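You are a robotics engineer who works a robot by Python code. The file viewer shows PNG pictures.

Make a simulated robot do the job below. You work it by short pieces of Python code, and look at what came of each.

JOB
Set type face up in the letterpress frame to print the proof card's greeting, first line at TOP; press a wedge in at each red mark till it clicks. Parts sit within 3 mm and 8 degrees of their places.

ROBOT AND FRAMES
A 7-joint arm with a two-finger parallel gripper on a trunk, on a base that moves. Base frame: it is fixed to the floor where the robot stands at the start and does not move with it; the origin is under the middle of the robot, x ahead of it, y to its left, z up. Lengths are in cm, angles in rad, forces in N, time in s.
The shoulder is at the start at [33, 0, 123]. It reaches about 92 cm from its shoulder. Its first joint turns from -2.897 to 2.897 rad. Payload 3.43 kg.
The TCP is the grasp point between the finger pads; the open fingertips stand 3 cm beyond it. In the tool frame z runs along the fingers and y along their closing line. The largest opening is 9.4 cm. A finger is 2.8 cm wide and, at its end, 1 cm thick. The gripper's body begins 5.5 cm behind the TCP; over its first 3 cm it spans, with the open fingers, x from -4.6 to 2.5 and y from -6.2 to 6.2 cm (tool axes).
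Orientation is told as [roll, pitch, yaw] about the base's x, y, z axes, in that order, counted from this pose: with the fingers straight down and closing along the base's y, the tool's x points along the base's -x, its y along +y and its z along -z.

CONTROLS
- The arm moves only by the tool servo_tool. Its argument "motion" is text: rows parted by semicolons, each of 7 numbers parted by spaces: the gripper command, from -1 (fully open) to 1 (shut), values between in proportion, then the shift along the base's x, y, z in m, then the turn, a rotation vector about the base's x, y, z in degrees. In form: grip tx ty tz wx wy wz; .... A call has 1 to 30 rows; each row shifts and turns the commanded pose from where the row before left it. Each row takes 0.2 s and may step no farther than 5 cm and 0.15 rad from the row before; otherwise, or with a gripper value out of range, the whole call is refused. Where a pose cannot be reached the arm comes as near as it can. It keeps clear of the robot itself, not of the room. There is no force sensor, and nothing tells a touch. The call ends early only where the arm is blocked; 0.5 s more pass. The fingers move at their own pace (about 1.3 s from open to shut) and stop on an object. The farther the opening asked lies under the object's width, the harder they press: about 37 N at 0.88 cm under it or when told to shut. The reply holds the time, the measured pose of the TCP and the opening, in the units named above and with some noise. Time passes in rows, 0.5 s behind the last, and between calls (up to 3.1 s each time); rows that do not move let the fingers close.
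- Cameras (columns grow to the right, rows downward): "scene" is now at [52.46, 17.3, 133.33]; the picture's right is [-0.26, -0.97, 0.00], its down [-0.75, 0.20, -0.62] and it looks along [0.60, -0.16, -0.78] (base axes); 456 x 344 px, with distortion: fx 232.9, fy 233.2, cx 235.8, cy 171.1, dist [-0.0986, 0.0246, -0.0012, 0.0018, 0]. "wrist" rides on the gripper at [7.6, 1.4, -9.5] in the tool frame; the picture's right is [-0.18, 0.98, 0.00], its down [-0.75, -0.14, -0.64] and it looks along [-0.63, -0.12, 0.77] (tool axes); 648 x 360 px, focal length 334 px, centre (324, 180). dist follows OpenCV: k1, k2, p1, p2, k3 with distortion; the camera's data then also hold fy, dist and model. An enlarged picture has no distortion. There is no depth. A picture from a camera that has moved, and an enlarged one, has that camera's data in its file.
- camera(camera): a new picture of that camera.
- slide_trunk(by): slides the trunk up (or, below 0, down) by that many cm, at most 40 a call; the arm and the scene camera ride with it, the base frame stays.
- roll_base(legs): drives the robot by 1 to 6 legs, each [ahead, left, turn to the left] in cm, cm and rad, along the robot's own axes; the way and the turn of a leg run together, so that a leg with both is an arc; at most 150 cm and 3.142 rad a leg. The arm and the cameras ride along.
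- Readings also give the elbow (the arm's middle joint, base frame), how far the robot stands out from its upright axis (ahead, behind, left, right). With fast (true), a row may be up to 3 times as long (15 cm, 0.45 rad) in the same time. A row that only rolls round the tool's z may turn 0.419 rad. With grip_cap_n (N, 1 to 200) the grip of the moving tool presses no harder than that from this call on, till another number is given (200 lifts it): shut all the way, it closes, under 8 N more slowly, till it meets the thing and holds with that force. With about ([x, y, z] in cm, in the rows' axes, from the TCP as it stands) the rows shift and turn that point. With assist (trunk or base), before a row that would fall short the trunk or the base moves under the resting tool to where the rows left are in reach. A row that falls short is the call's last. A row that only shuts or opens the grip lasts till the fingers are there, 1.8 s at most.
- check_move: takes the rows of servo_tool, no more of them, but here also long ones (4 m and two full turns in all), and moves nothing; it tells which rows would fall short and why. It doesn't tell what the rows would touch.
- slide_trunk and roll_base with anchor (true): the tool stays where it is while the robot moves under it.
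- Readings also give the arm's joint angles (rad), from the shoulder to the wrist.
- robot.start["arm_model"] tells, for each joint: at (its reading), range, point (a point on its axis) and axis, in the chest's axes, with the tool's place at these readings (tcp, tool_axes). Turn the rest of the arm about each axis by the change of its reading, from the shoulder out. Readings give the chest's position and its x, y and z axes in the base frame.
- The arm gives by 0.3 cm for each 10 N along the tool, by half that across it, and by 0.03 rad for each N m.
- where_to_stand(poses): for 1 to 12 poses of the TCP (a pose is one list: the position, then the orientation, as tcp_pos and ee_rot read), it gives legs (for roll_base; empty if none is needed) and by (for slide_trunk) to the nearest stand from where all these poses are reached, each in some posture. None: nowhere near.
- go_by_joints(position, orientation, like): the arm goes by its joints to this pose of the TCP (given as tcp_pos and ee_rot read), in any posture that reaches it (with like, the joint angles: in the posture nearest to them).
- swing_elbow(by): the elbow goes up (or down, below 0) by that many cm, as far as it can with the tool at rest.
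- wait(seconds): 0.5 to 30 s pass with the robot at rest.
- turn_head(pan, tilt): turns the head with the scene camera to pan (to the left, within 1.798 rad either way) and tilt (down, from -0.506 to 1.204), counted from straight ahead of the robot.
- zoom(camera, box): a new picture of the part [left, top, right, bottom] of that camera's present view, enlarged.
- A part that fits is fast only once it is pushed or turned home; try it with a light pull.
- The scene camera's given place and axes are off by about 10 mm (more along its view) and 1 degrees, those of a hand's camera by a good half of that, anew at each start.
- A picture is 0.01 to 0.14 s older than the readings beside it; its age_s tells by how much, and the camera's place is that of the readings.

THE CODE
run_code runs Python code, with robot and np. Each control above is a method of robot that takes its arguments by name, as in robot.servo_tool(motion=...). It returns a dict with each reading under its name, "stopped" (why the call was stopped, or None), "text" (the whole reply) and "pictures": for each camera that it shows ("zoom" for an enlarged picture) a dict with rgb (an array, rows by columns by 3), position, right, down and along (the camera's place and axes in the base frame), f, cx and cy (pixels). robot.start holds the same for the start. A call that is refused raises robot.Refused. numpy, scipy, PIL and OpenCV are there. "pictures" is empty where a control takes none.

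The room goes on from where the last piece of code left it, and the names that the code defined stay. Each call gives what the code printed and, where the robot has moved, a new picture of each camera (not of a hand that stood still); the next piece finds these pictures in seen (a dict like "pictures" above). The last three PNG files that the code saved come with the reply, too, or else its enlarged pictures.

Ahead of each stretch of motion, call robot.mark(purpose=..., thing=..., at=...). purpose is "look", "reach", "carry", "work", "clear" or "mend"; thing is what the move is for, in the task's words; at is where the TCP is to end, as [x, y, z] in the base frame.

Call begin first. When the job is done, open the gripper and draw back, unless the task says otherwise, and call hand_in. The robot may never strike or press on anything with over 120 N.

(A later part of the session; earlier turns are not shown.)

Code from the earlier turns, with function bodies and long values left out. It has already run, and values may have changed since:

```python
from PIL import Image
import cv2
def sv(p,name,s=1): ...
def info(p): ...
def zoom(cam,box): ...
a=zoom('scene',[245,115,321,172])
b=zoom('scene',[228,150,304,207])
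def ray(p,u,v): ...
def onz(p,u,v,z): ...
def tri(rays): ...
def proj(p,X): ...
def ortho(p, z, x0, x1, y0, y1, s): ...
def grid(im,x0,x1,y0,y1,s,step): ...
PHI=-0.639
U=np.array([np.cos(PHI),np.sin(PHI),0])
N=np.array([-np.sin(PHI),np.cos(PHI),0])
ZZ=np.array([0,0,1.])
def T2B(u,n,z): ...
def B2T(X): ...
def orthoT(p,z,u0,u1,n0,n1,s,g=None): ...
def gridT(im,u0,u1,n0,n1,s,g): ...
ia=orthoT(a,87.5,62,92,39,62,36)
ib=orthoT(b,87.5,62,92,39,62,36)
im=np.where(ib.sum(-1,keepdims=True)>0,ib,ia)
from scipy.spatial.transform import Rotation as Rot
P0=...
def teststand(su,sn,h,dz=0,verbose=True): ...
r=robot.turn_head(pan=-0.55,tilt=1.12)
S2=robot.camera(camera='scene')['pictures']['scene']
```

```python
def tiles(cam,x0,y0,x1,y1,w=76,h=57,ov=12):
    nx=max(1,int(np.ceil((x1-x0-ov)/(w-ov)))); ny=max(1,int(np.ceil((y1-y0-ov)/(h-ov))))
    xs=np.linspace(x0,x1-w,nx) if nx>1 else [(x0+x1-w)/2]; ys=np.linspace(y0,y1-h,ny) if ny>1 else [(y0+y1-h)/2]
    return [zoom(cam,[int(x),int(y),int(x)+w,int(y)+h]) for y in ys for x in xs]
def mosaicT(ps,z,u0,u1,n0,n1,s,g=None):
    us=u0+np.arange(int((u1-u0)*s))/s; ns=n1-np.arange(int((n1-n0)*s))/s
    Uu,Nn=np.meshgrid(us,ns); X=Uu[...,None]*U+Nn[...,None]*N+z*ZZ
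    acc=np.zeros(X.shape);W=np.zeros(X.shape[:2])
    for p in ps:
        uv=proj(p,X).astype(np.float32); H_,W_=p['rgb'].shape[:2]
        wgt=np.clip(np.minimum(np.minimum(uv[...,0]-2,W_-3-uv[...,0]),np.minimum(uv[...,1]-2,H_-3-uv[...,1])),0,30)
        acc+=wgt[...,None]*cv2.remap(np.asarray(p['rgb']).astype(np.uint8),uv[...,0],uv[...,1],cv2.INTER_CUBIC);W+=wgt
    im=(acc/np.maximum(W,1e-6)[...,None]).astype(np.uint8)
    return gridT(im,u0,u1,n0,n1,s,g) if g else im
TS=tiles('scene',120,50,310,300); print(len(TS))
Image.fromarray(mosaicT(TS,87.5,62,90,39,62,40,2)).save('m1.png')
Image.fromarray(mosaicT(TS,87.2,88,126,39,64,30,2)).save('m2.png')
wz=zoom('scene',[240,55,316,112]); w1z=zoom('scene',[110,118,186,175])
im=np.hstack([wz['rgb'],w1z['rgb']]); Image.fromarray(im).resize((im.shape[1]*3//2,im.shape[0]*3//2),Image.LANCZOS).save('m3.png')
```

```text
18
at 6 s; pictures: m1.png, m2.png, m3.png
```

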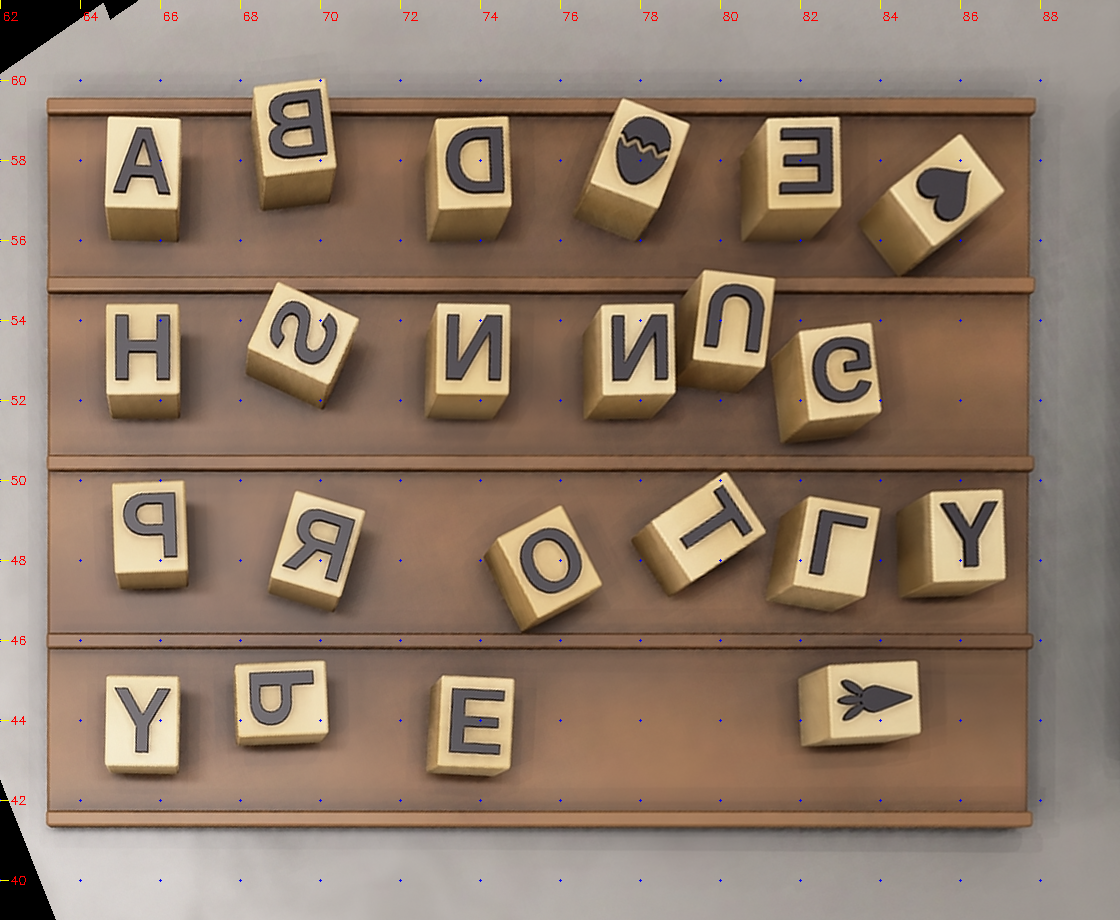

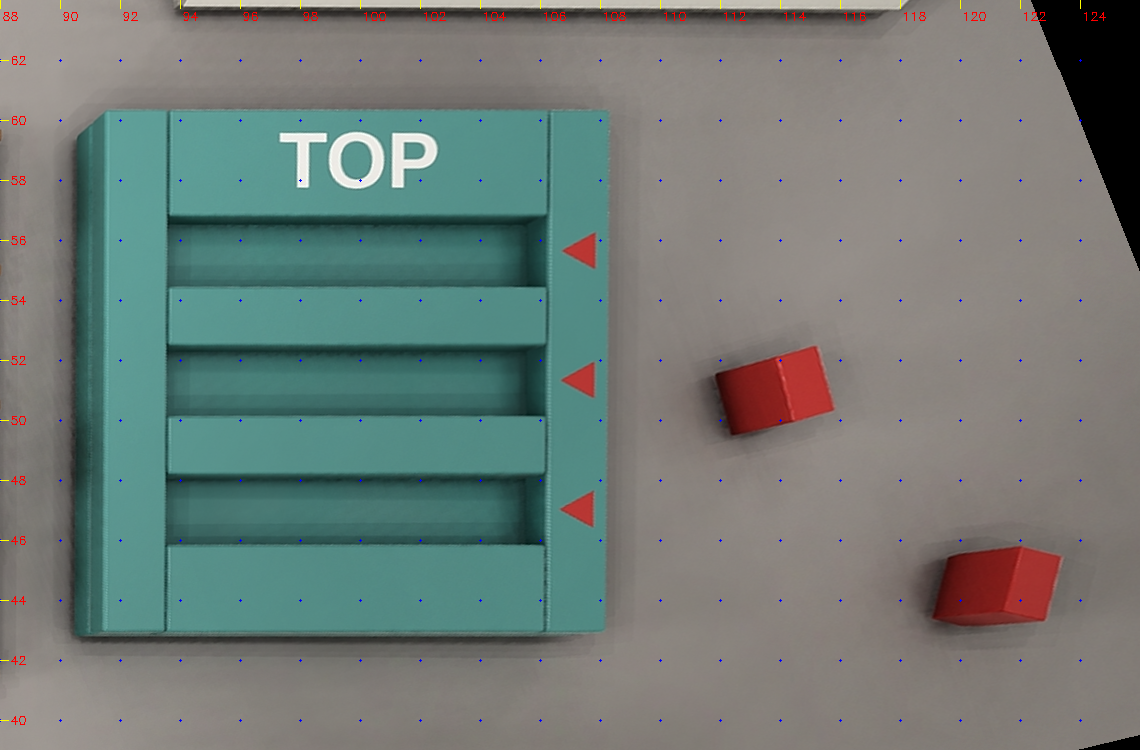

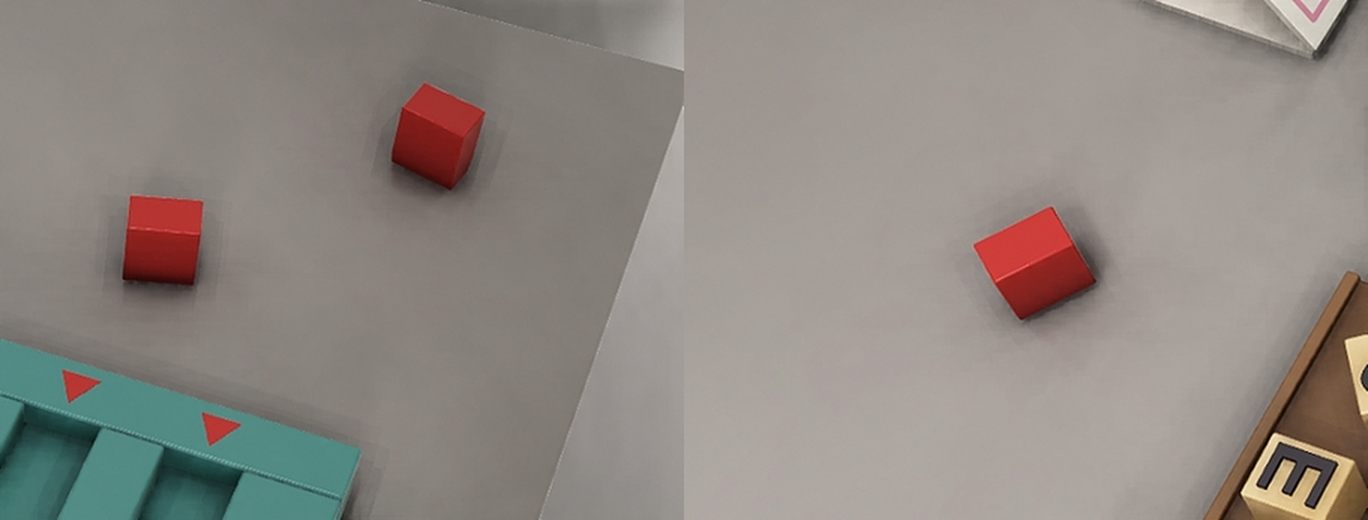

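```python
fl=zoom('wrist',[90,90,270,260]); fr=zoom('wrist',[390,50,570,220])
sv(fl,'fl.png',2); sv(fr,'fr.png',2); info(fl); info(fr)
r=robot.camera(camera='wrist'); print(r['text']); W1=r['pictures']['wrist']; info(W1)
print(repr(W1['position']),list(W1['right']),list(W1['down']),list(W1['along']))
```

```text
{'position': array([ 88.72, -56.55, 126.49]), 'right': array([-0.11,  0.99, -0.  ]), 'down': array([0.76, 0.08, 0.64]), 'along': array([ 0.64,  0.07, -0.77]), 'f': 706.7, 'cx': 628.9, 'cy': 190.6, 'age_s': 0.023, 'rgb': (360, 648, 3)}
{'position': array([ 88.72, -56.55, 126.49]), 'right': array([-0.11,  0.99, -0.  ]), 'down': array([0.76, 0.08, 0.64]), 'along': array([ 0.64,  0.07, -0.77]), 'f': 706.7, 'cx': -6.4, 'cy': 275.3, 'age_s': 0.023, 'rgb': (360, 648, 3)}
taken
{'position': array([ 88.72, -56.55, 126.49]), 'right': array([-0.11,  0.99, -0.  ]), 'down': array([0.76, 0.08, 0.64]), 'along': array([ 0.64,  0.07, -0.77]), 'f': 333.7, 'cx': 324.0, 'cy': 180.0, 'age_s': 0.023, 'rgb': (360, 648, 3)}
array([ 88.72, -56.55, 126.49]) [np.float64(-0.1056), np.float64(0.9944), np.float64(-0.0001)] [np.float64(0.7626), np.float64(0.0811), np.float64(0.6419)] [np.float64(0.6383), np.float64(0.0678), np.float64(-0.7668)]
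at 6 s; pictures: fl.png, fr.png
```

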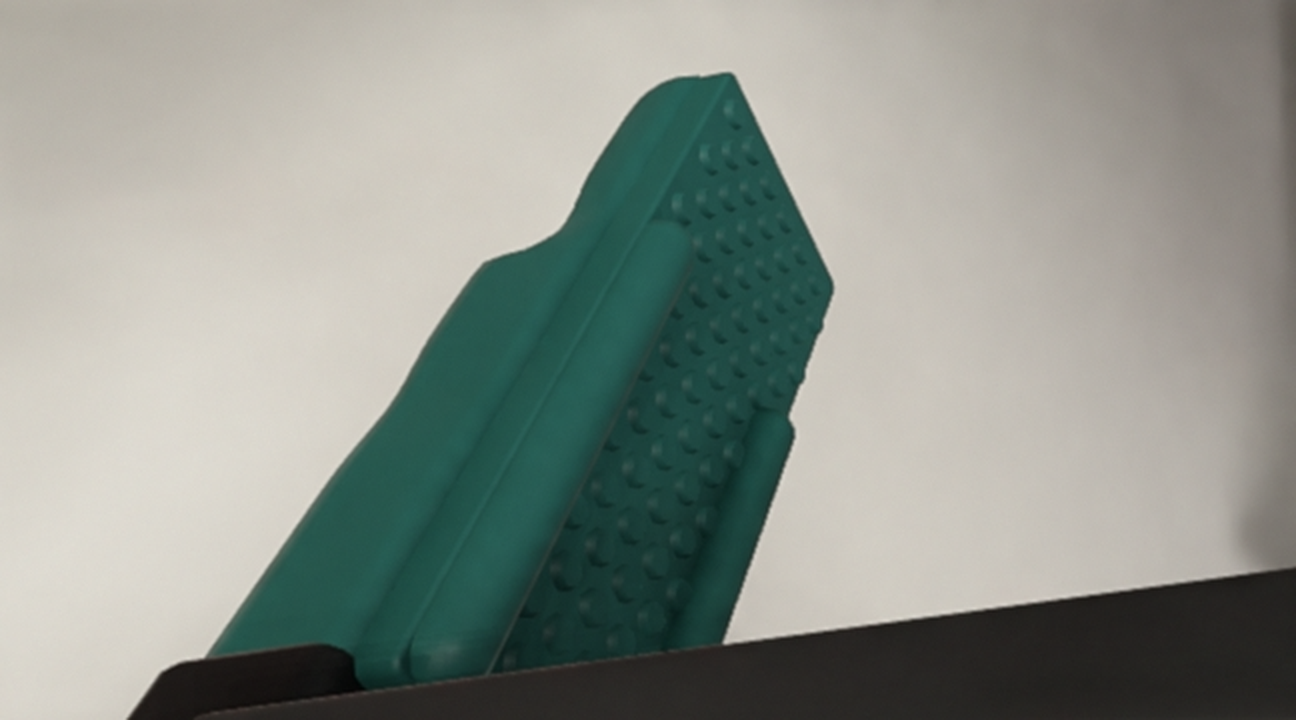

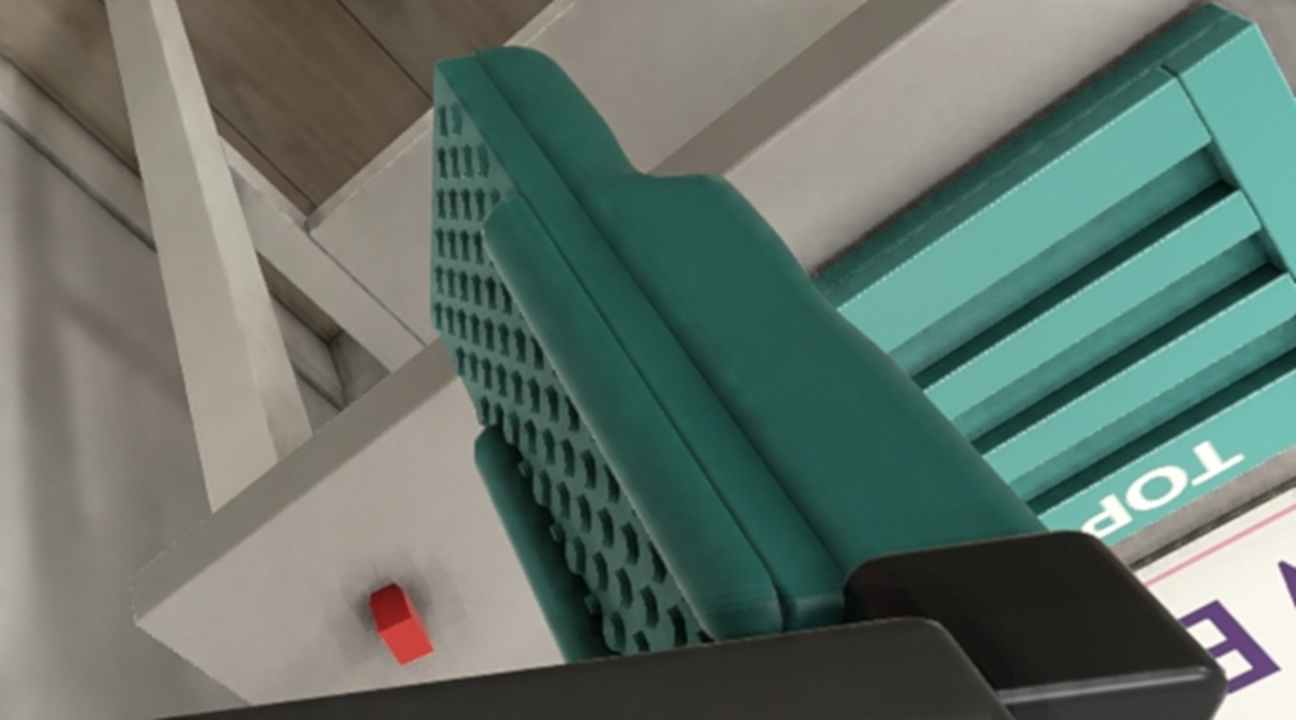

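```python
import time
from scipy.ndimage import map_coordinates, gaussian_filter
from scipy.optimize import least_squares
init={'A':(65.6,58.0,0),'B':(69.3,58.85,5),'D':(73.85,58,0),'egg':(78.0,58.2,161),'E1':(82.1,58.0,0),'heart':(85.7,57.3,-142),
'H':(65.55,53.35,0),'S':(69.6,53.6,65),'N1':(73.85,53.35,0),'N2':(78.0,53.35,0),'U':(80.35,54.1,175),'G':(83.0,52.75,187),
'P1':(65.75,48.85,2),'R':(69.95,48.45,-15),'O':(75.7,48.0,28),'T':(79.7,48.7,-57),'L':(82.95,48.4,171),'Y1':(86.2,48.7,1),
'Y2':(65.55,44.05,0),'P2':(69.05,44.6,91),'E2':(73.95,44.05,180),'carrot':(83.9,44.6,92)}
def rect(u,n,d,w=1.8,h=2.2):
    c,s=np.cos(np.radians(d)),np.sin(np.radians(d))
    return np.array([[u+c*x-s*y,n+s*x+c*y] for x,y in [(-w/2,-h/2),(w/2,-h/2),(w/2,h/2),(-w/2,h/2)]])
sc=60; MU0,MN1=62,62
M=mosaicT(TS,87.5,62,90,39,62,sc).astype(float); G=gaussian_filter(M[...,1]+M[...,2],1.0)
def fitrect(G,topx,u,n,d,w,h,rng,free=True,sign=1):
    for it,R in enumerate(rng):
        C=rect(u,n,d,w,h); obs=[]
        for e in range(4):
            A,B=C[e],C[(e+1)%4]; t=(B-A)/np.linalg.norm(B-A); nr=np.array([t[1],-t[0]])
            for f in np.linspace(.12,.88,14):
                ss=np.linspace(-R,R,41); pts=A+f*(B-A)+ss[:,None]*nr; px=topx(pts)
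                pr=map_coordinates(G,[px[:,1],px[:,0]],order=1); g=-sign*np.gradient(pr)
                k=np.argmax(g)
                if 0<k<40: obs.append((e,*pts[k]))
        obs=np.array(obs)
        def res(x):
            ww,hh=(x[3],x[4]) if free else (w,h)
            c,s=np.cos(np.radians(x[2])),np.sin(np.radians(x[2])); X=(obs[:,1]-x[0])*c+(obs[:,2]-x[1])*s; Y=-(obs[:,1]-x[0])*s+(obs[:,2]-x[1])*c
            return np.choose(obs[:,0].astype(int),[Y+hh/2,X-ww/2,Y-hh/2,X+ww/2])
        sol=least_squares(res,[u,n,d,w,h],loss='cauchy',f_scale=0.015); u,n,d=sol.x[:3]
        if free: w,h=sol.x[3:]
    return u,n,d,w,h,np.median(abs(sol.fun))
topx=lambda p:np.stack([(p[:,0]-MU0)*sc,(MN1-p[:,1])*sc],-1)
PS={}; vis=M.astype(np.uint8).copy()
for k,(u,n,d) in init.items():
    r=fitrect(G,topx,u,n,d,1.8,2.18,[.14,.09,.06]); PS[k]=r; print(k,np.round(r,3).tolist())
    cv2.polylines(vis,[np.round(topx(rect(*r[:5]))*16).astype(np.int32)],True,(255,0,0),1,cv2.LINE_AA,4)
Image.fromarray(vis).save('v.png')
```

```text
A [65.555, 57.943, -1.923, 1.819, 2.265, 0.003]
B [69.362, 58.823, 7.133, 1.823, 2.259, 0.005]
D [73.827, 57.942, 2.097, 1.819, 2.261, 0.004]
egg [77.999, 58.178, 159.189, 1.819, 2.265, 0.003]
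E1 [82.088, 57.938, 1.344, 1.822, 2.263, 0.004]
heart [85.534, 58.029, -144.023, 2.639, 3.243, 0.019]
H [65.561, 53.28, 0.261, 1.837, 2.254, 0.005]
S [69.569, 53.678, 65.37, 1.821, 2.248, 0.003]
N1 [73.816, 53.283, -0.941, 1.822, 2.263, 0.004]
N2 [77.947, 53.279, 0.984, 1.819, 2.259, 0.003]
U [80.338, 54.043, 173.113, 1.811, 2.257, 0.003]
G [82.991, 52.72, 186.827, 1.813, 2.25, 0.003]
P1 [65.735, 48.835, 2.395, 1.817, 2.237, 0.004]
R [69.94, 48.412, -16.279, 1.827, 2.248, 0.003]
O [75.728, 47.971, 27.52, 1.812, 2.248, 0.003]
T [79.712, 48.842, -56.379, 1.827, 2.252, 0.004]
L [82.907, 48.346, 170.33, 1.812, 2.248, 0.003]
Y1 [86.184, 48.619, 2.029, 1.817, 2.252, 0.003]
Y2 [65.547, 43.982, -0.721, 1.835, 2.243, 0.005]
P2 [69.033, 44.539, 92.668, 1.808, 2.255, 0.004]
E2 [73.887, 43.959, 177.331, 1.808, 2.253, 0.003]
carrot [83.84, 44.526, 92.875, 1.817, 2.245, 0.004]
at 6 s; pictures: v.png
```

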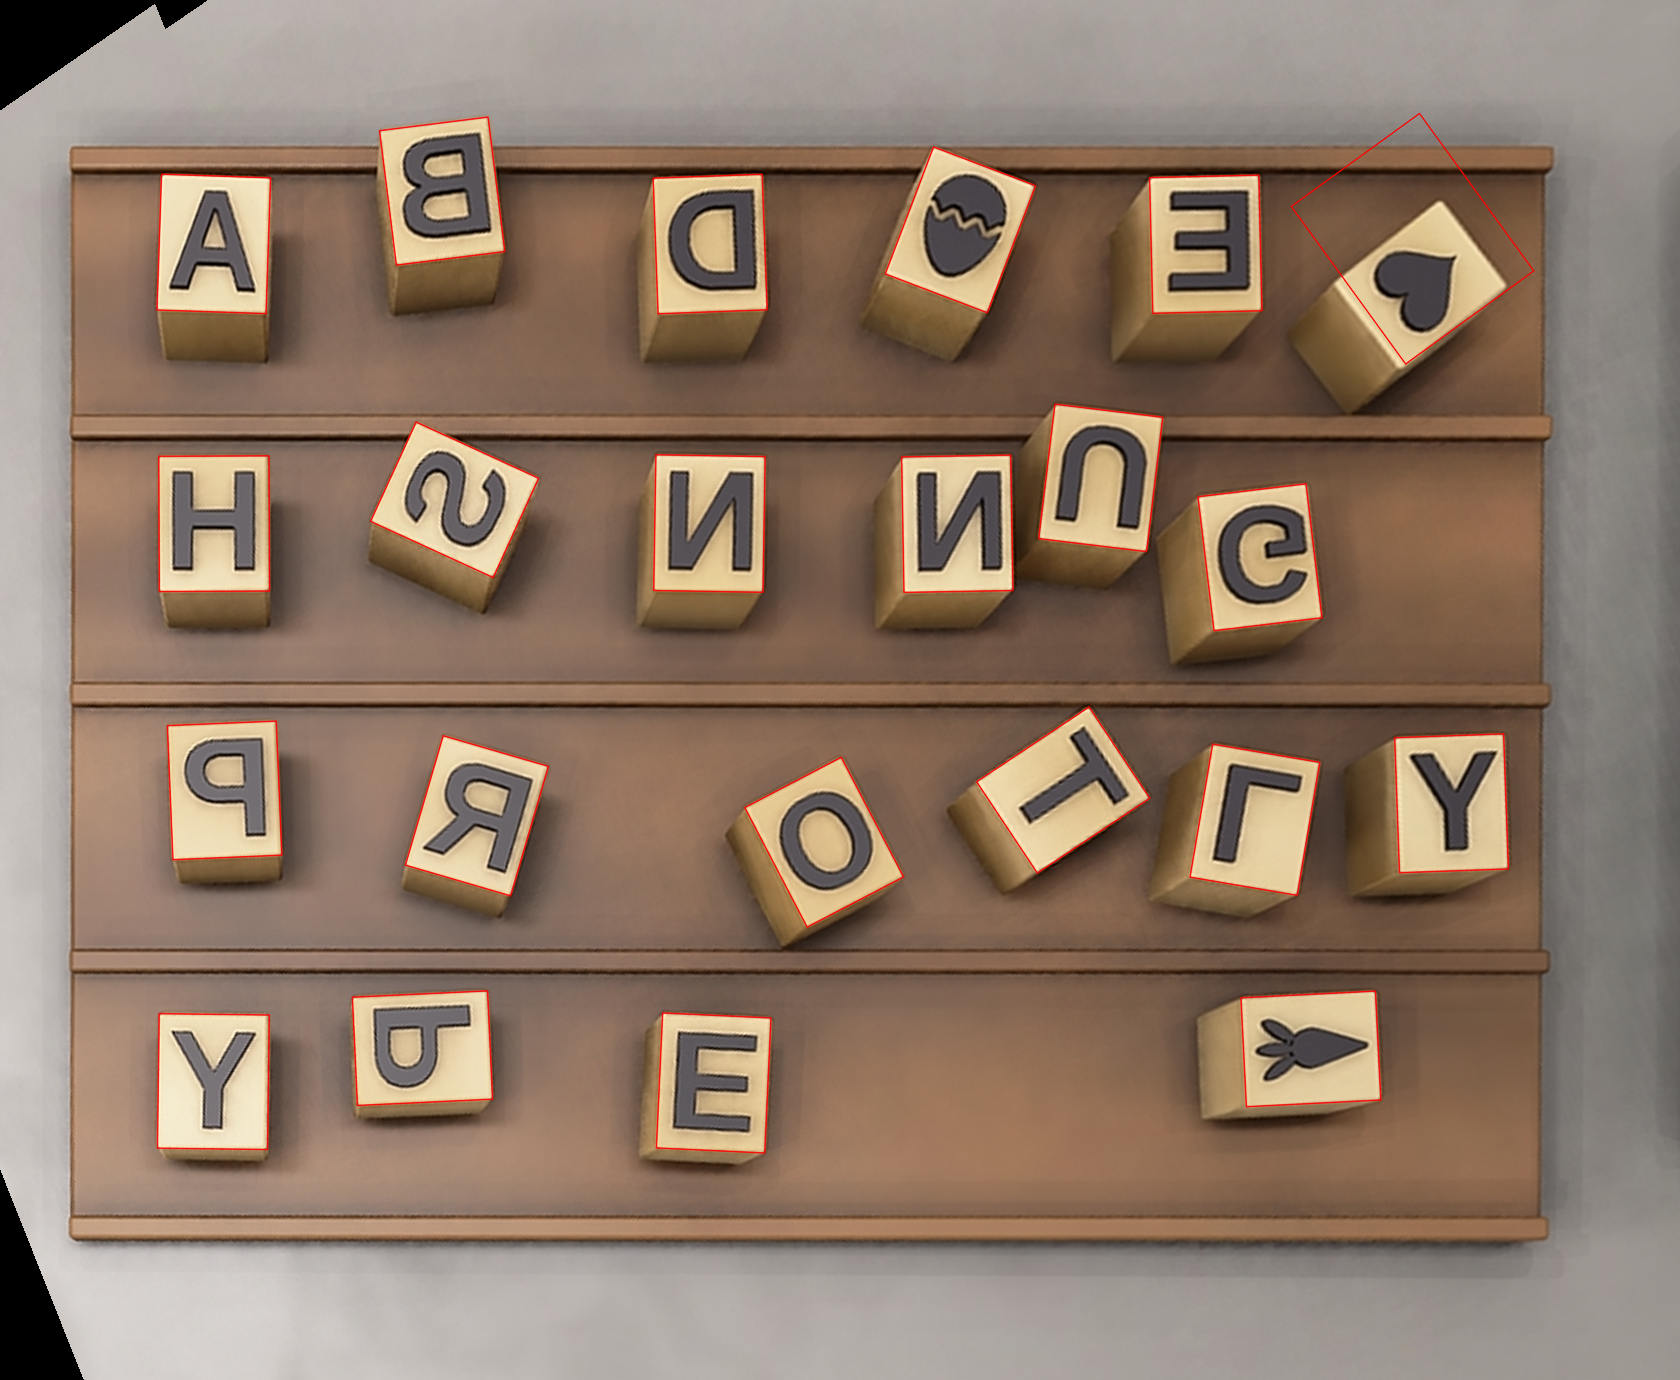

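```python
PS['heart']=(85.7,57.35,126,1.82,2.25,0)
t0=B2T(np.array([96.54,-55.72,116.93]))
CMD=np.array([t0[0],t0[1],t0[2],np.degrees(0.2905-PHI)]); GR=-1.0
LOG=[]
def g_of(w): return float(np.clip(1-2*w/9.4,-1,1))
def reading(r):
    t=B2T(np.array(r['tcp_pos'])); return np.array([*t,np.degrees(r['ee_rot'][2]-PHI)])
def send(poses,grips,**kw):
    """poses: absolute (u,n,z,deg[,tilt about u,tilt about n]) per row"""
    global CMD,GR,LAST
    rows=[];cur=CMD.copy()
    for p,g in zip(poses,grips):
        p=np.array(p,float); d=T2B(*(p[:3]-cur[:3]))/100
        rows.append('%.4f %.6f %.6f %.6f 0 0 %.4f'%(g,*d,p[3]-cur[3])); cur=p
    assert len(rows)<=30,len(rows)
    r=robot.servo_tool(motion=';'.join(rows),**kw); CMD=cur; GR=grips[-1]; LAST=r
    m=reading(r); e=m-CMD; e[3]=(e[3]+180)%360-180
    LOG.append((r['time'],CMD.copy(),m,r['ee_rot'],r['joint angles'],r['opening']))
    print('t=%.1f rows=%d cmd'%(r['time'],len(rows)),CMD,'err',e,'rp',r['ee_rot'][:2],'open',r['opening'],'stop',r['stopped'],'j',np.round(r['joint angles'],2).tolist(),'trunk',r['trunk travel left (down, up)'])
    if r['stopped'] or 'short' in r['text']: print(r['text'])
    return r
def plan(wps,vmax=4.4,wmax=8.4,rnd=0.35,start=None,acc=0.5):
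    """smooth path through waypoints (u,n,z,deg); corners rounded; returns row poses"""
    P=[np.array(CMD if start is None else start,float)]+[np.array(w,float) for w in wps]
    pts=[P[0]]
    for i in range(1,len(P)-1):
        la=np.linalg.norm(P[i][:3]-P[i-1][:3]); lb=np.linalg.norm(P[i+1][:3]-P[i][:3]); rr=rnd*min(la,lb)
        A=P[i]+(P[i-1]-P[i])*rr/la; B=P[i]+(P[i+1]-P[i])*rr/lb
        for s in np.linspace(0,1,12): pts.append((1-s)**2*A+2*s*(1-s)*P[i]+s*s*B)
    pts.append(P[-1]); pts=np.array(pts); D=np.diff(pts,axis=0)
    # vertical travel counts dearer, so that lifts and descents are gentler and keep their shape
    cost=np.maximum(np.sqrt((D[:,0]**2+D[:,1]**2)/vmax**2+(D[:,2]/min(vmax,2.5))**2),abs(D[:,3])/wmax)
    S=np.concatenate([[0],np.cumsum(cost)]); L=S[-1]
    n=max(1,int(np.ceil(L)))
    while True:
        v=np.minimum(1,np.minimum(acc*(np.arange(n)+1),acc*(n-np.arange(n))))
        if v.sum()>=L: break
        n+=1
    s=np.cumsum(v)/v.sum()*L
    return [np.array([np.interp(x,S,pts[:,k]) for k in range(4)]) for x in s]
def go(wps,g=None,**kw):
    pk={k:kw.pop(k) for k in list(kw) if k in('vmax','wmax','rnd','acc')}
    ps=plan(wps,**pk); g=GR if g is None else g
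    return send(ps,[g]*len(ps),**kw)
def mark(purpose,thing,p): robot.mark(purpose=purpose,thing=thing,at=[round(float(x),1) for x in T2B(*p[:3])])
print(CMD)
mark('reach','egg type',(78,58.2,89.5))
r=go([(93,37,105,108)],g=g_of(6))
V=[]
def snap(r,boxes=()):
    d=dict(cmd=CMD.copy(),read=reading(r),rot=r['ee_rot'],open=r['opening'],q=r['joint angles'],pic=r['pictures'].get('wrist') or robot.camera(camera='wrist')['pictures']['wrist'])
    d['z']=[zoom('wrist',b) for b in boxes]; V.append(d); return d
BOX=[[0,0,324,180],[162,0,486,180],[324,0,648,180],[0,100,324,280],[162,80,486,260],[324,60,648,240]]
v=snap(r,BOX); sv(v['pic'],'w.png',2)
```

```text
[110.72  12.85 116.93  53.26]
t=8.3 rows=10 cmd [ 93.  37. 105. 108.] err [ 1.68 -2.47  1.04 -5.27] rp [0.005, -0.003] open 5.98 stop stopped in row 10: the arm was blocked; the commanded pose is now the measured one j [-0.79, 1.56, 1.44, 2.23, -1.64, -1.68, -2.3] trunk [-42.3, 18.7]
time: 8.3
tcp_pos: [96.59, -28.75, 106.04]
ee_rot: [0.005, -0.003, 1.154]
opening: 5.98
joint angles: [-0.794, 1.562, 1.445, 2.229, -1.641, -1.679, -2.302]
elbow: [85.21, 2.15, 122.98]
joints allow a turn about the tool's z of: [5.236, 0.0]
trunk travel left (down, up): [-42.3, 18.7]
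robot x, y, heading: [33.48, -38.63, 0.292]
stands out: [73.9, 45.0, 34.0, 32.7]
chest position: [64.81, -28.93, 122.71]
chest axes: [[0.9581, 0.2864, -0.0002], [-0.2864, 0.9581, 0.0], [0.0002, 0.0001, 1.0]]
head pan, tilt: [-0.552, 1.121]
stopped in row 10: the arm was blocked; the commanded pose is now the measured one
at 8 s; pictures: scene, wrist, w.png
```

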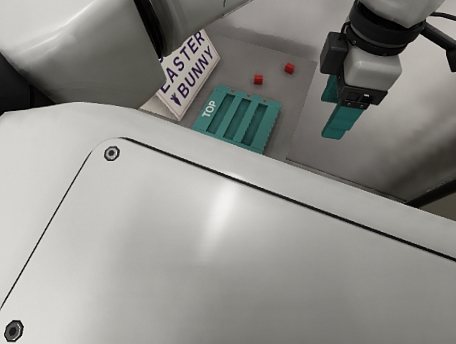

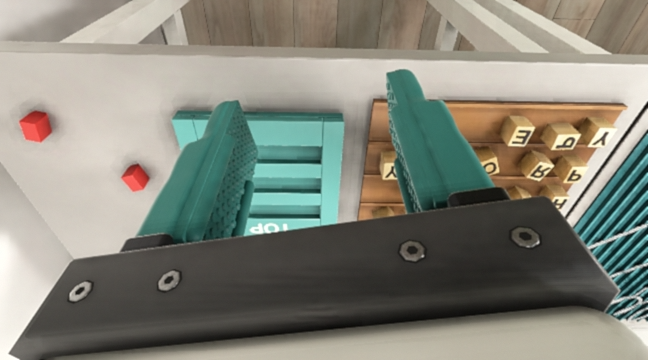

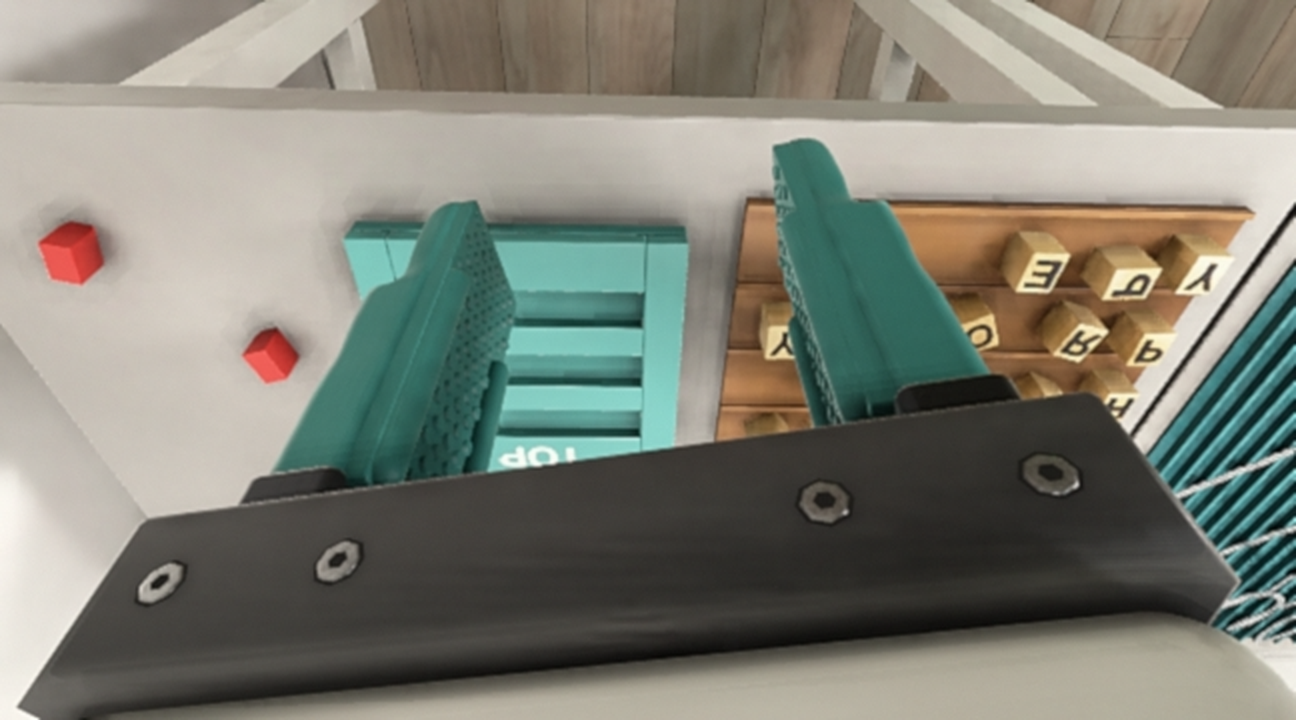

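```python
CMD=reading(LAST); print(CMD)
for m in ['0 0 0 0 0 0 5','0 0 0 0 0 0 20','0 0 0 0 0 0 -20','0 %.3f %.3f -0.01 0 0 0'%tuple(T2B(-0.017,0.025,0)[:2]),'0 %.3f %.3f -0.1 0 0 0'%tuple(T2B(-0.16,0.23,0)[:2]),'0 %.3f %.3f -0.1 0 0 56'%tuple(T2B(-0.16,0.23,0)[:2])]:
    print(m,'->',robot.check_move(motion=m)['text'])
AM=robot.start['arm_model']; Q0=np.array(AM['at']); QR=np.array(AM['range']); PT=np.array(AM['point']); AX=np.array(AM['axis']); AX=AX/np.linalg.norm(AX,axis=1)[:,None]
CH=np.array([65.0,-28.92,122.9]); RCH=Rot.from_euler('z',0.2905).as_matrix()
def fk(q,ch=None):
    ch=CH if ch is None else ch
    R=np.eye(3);t=np.zeros(3);pts=[]
    for i in range(7):
        pts.append(R@PT[i]+t)
        Ri=Rot.from_rotvec(AX[i]*(q[i]-Q0[i])).as_matrix(); t=R@(PT[i]-Ri@PT[i])+t; R=R@Ri
    tcp=R@np.array(AM['tcp'])+t; Rt=R@np.array(AM['tool_axes']).T
    return RCH@tcp+ch,RCH@Rt,np.array(pts)@RCH.T+ch
p,Rt,pts=fk(LAST['joint angles']); print(p,Rt,pts)
sv(robot.camera(camera='scene')['pictures']['scene'],'s.png',2)
sv(zoom('scene',[290,0,456,150]),'s_h.png',2)
```

```text
[ 94.68  34.53 106.04 102.73]
0 0 0 0 0 0 5 -> every row is in reach
0 0 0 0 0 0 20 -> every row is in reach
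0 0 0 0 0 0 -20 -> every row is in reach
0 0.001 0.030 -0.01 0 0 0 -> every row is in reach
0 0.009 0.280 -0.1 0 0 0 -> every row is in reach
0 0.009 0.280 -0.1 0 0 56 -> every row is in reach
[ 96.53 -28.72 106.28] [[-0.4  -0.91 -0.  ]
 [-0.91  0.4   0.  ]
 [-0.    0.   -1.  ]] [[ 64.97 -28.92 132.93]
 [ 64.97 -28.91 122.93]
 [ 70.18 -19.08 122.83]
 [ 85.61   2.14 123.08]
 [ 93.31  -5.84 124.44]
 [ 96.56 -28.78 126.78]
 [ 96.55 -28.76 119.78]]
at 8 s; pictures: scene, wrist, s.png, s_h.png
```

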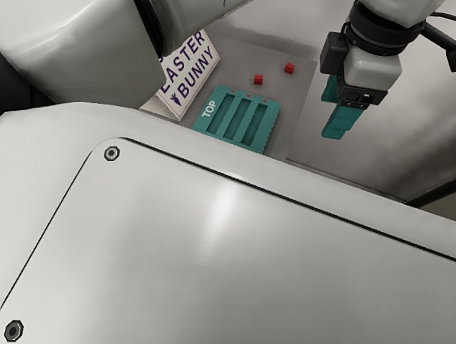

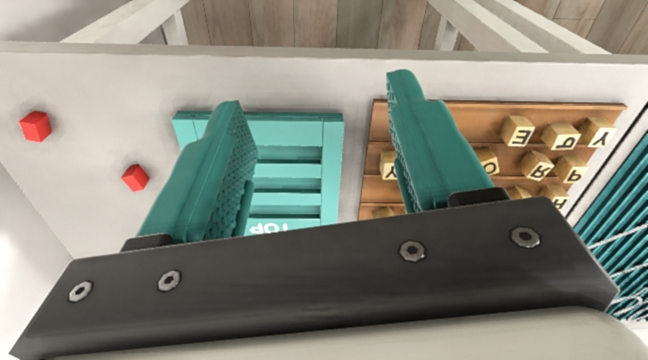

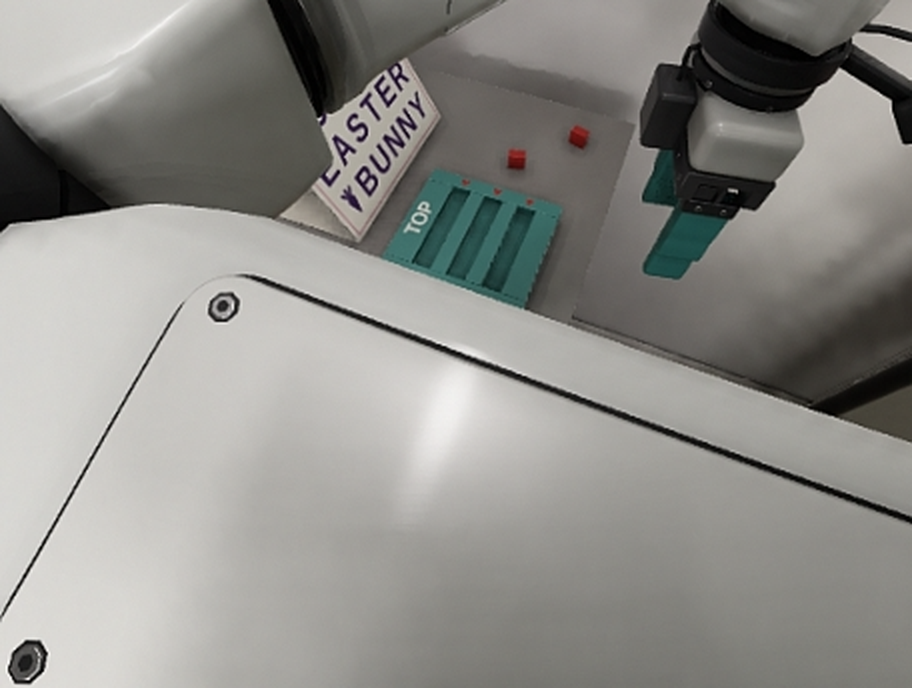

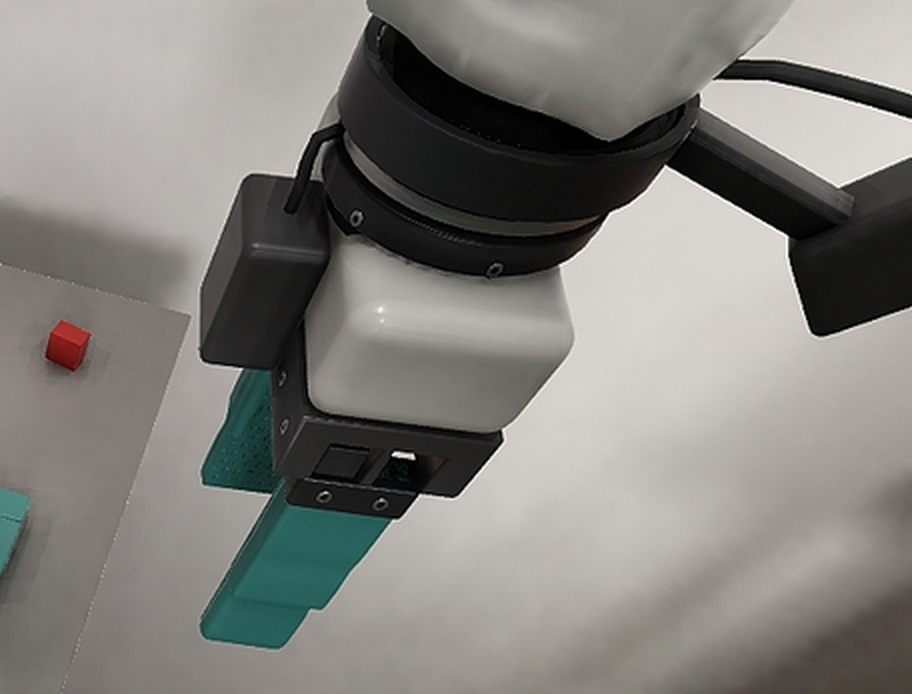

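```python
mark('mend','elbow clear of the head',CMD)
r=robot.swing_elbow(by=-7); print(r['text'])
if not r['stopped']:
    r=robot.slide_trunk(by=14,anchor=True); print(r['text'])
LAST=r
```

```text
time: 9.4
tcp_pos: [96.6, -28.76, 106.08]
ee_rot: [0.0, -0.001, 1.154]
opening: 5.98
joint angles: [-0.752, 1.347, 1.306, 2.229, -1.552, -1.916, -2.307]
elbow: [86.24, 0.98, 115.41]
trunk travel left (down, up): [-42.3, 18.7]
robot x, y, heading: [33.48, -38.63, 0.292]
stands out: [73.9, 45.0, 34.0, 32.7]
chest position: [64.82, -28.93, 122.75]
chest axes: [[0.9581, 0.2864, -0.0002], [-0.2864, 0.9581, -0.0001], [0.0002, 0.0001, 1.0]]
head pan, tilt: [-0.552, 1.121]
time: 12.1
tcp_pos: [96.55, -28.8, 106.01]
ee_rot: [0.0, -0.001, 1.154]
opening: 5.98
joint angles: [-0.866, 1.157, 1.632, 2.201, -1.199, -1.766, -2.176]
elbow: [81.93, 0.53, 121.47]
trunk travel left (down, up): [-56.3, 4.7]
robot x, y, heading: [33.48, -38.63, 0.292]
stands out: [74.0, 45.0, 34.0, 32.7]
chest position: [65.01, -28.94, 136.65]
chest axes: [[0.9581, 0.2864, -0.0003], [-0.2864, 0.9581, -0.0001], [0.0002, 0.0002, 1.0]]
head pan, tilt: [-0.552, 1.121]
at 12 s; pictures: scene, wrist
```

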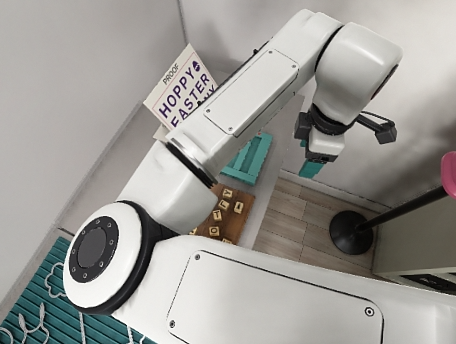

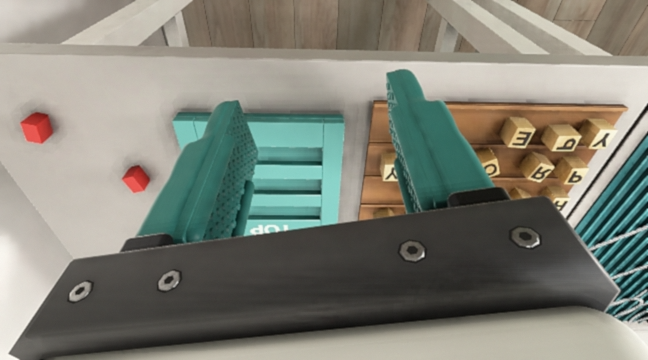

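```python
r['pictures']={}
CMD=np.array([*B2T(np.array([96.58,-28.77,106.04])),np.degrees(1.154-PHI)])
v=snap(r,BOX)
mark('reach','egg type',(78,58.2,89.5))
r=go([(85,48,98.5,134)],g=g_of(3.0)); print(r['elbow'])
v=snap(r,BOX); sv(v['pic'],'w.png',2)
```

```text
t=13.8 rows=6 cmd [ 85.   48.   98.5 134. ] err [-0.07 -0.06 -0.01  0.13] rp [0.003, 0.002] open 2.99 stop None j [-1.28, 1.16, 1.78, 1.97, -1.12, -1.56, -2.15] trunk [-56.3, 4.7]
[68.42, 4.64, 121.11]
at 14 s; pictures: scene, wrist, w.png
```

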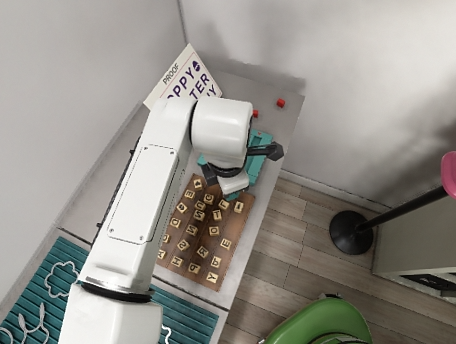

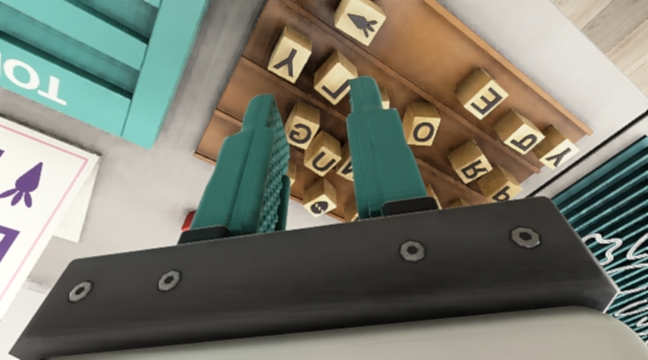

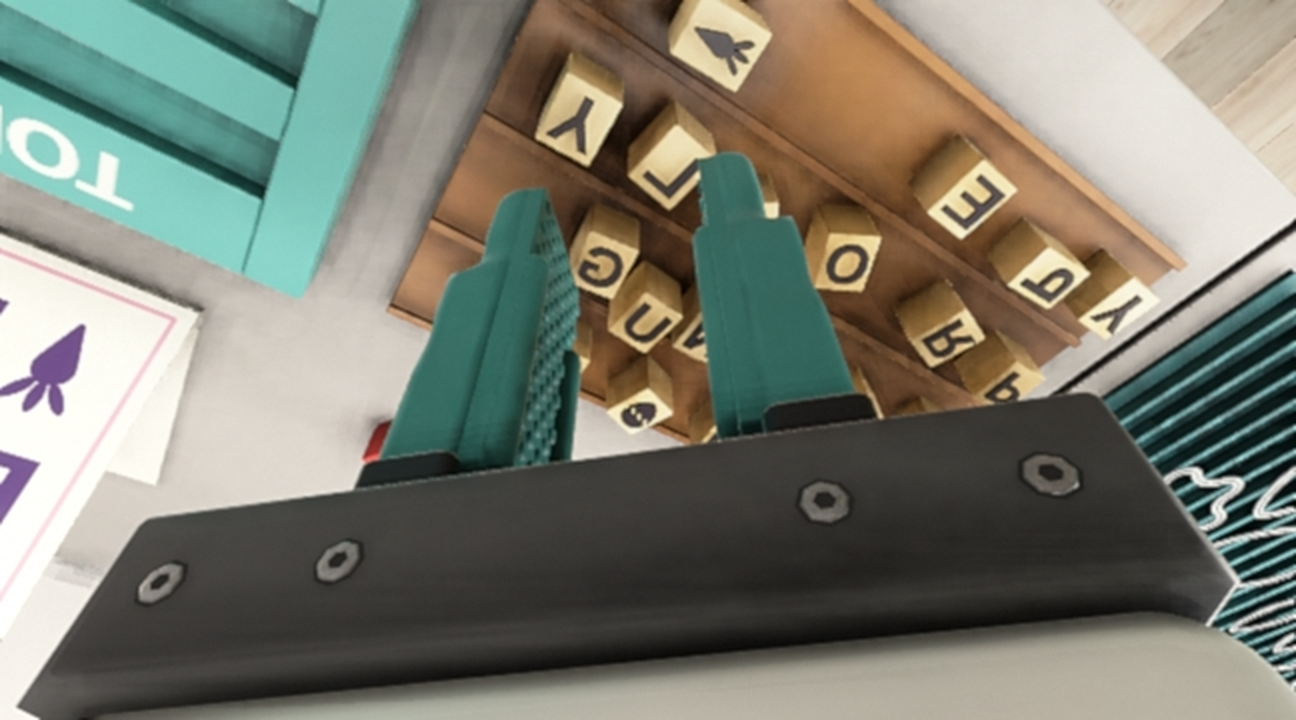

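```python
RT=np.stack([U,N,ZZ])   # base -> table
R0=np.diag([-1.,1,-1])
def toolR(deg,rp=(0,0)):  # tool axes (columns) in table frame
    return RT@Rot.from_euler('xyz',[rp[0],rp[1],np.radians(deg)+PHI]).as_matrix()@R0
def camT(p): return RT@np.array(p['position']), RT@np.array([p['right'],p['down'],p['along']]).T
acc=[]
for v in V:
    c_,Rc=camT(v['pic']); Rt=toolR(v['read'][3],v['rot'][:2])
    acc.append((Rt.T@(c_-v['read'][:3]),Rt.T@Rc)); print(acc[-1][0],acc[-1][1].T.round(4).tolist())
HE0_t=np.mean([x[0] for x in acc],0); HE0_R=Rot.from_matrix(np.array([x[1] for x in acc])).mean().as_matrix()
def withcam(p,c_,Rc):
    q=dict(p); q['position']=RT.T@c_; Rb=RT.T@Rc; q['right'],q['down'],q['along']=Rb[:,0],Rb[:,1],Rb[:,2]; return q
def drawmodel(im,u0,n1,s,PSd):
    for k,r_ in PSd.items():
        C=rect(*r_[:5]); px=np.stack([(C[:,0]-u0)*s,(n1-C[:,1])*s],-1)
        cv2.polylines(im,[np.round(px*16).astype(np.int32)],True,(255,0,0),1,cv2.LINE_AA,4)
    return im
Image.fromarray(drawmodel(mosaicT(V[2]['z'],87.5,62,110,39,62,28,2),62,62,28,PS)).save('a.png')
Image.fromarray(drawmodel(mosaicT(V[1]['z'],87.5,62,110,39,62,28,2),62,62,28,PS)).save('b.png')
```

```text
[ 7.62  1.55 -9.47] [[-0.1825, 0.9832, 0.0025], [-0.7546, -0.1383, -0.6416], [-0.6305, -0.1189, 0.767]]
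[ 7.66  1.53 -9.46] [[-0.1844, 0.9829, -0.003], [-0.755, -0.1436, -0.6397], [-0.6293, -0.1156, 0.7685]]
[ 7.57  1.33 -9.5 ] [[-0.1856, 0.9827, 0.0009], [-0.7524, -0.1416, -0.6433], [-0.6319, -0.1201, 0.7657]]
at 14 s; pictures: a.png, b.png
```

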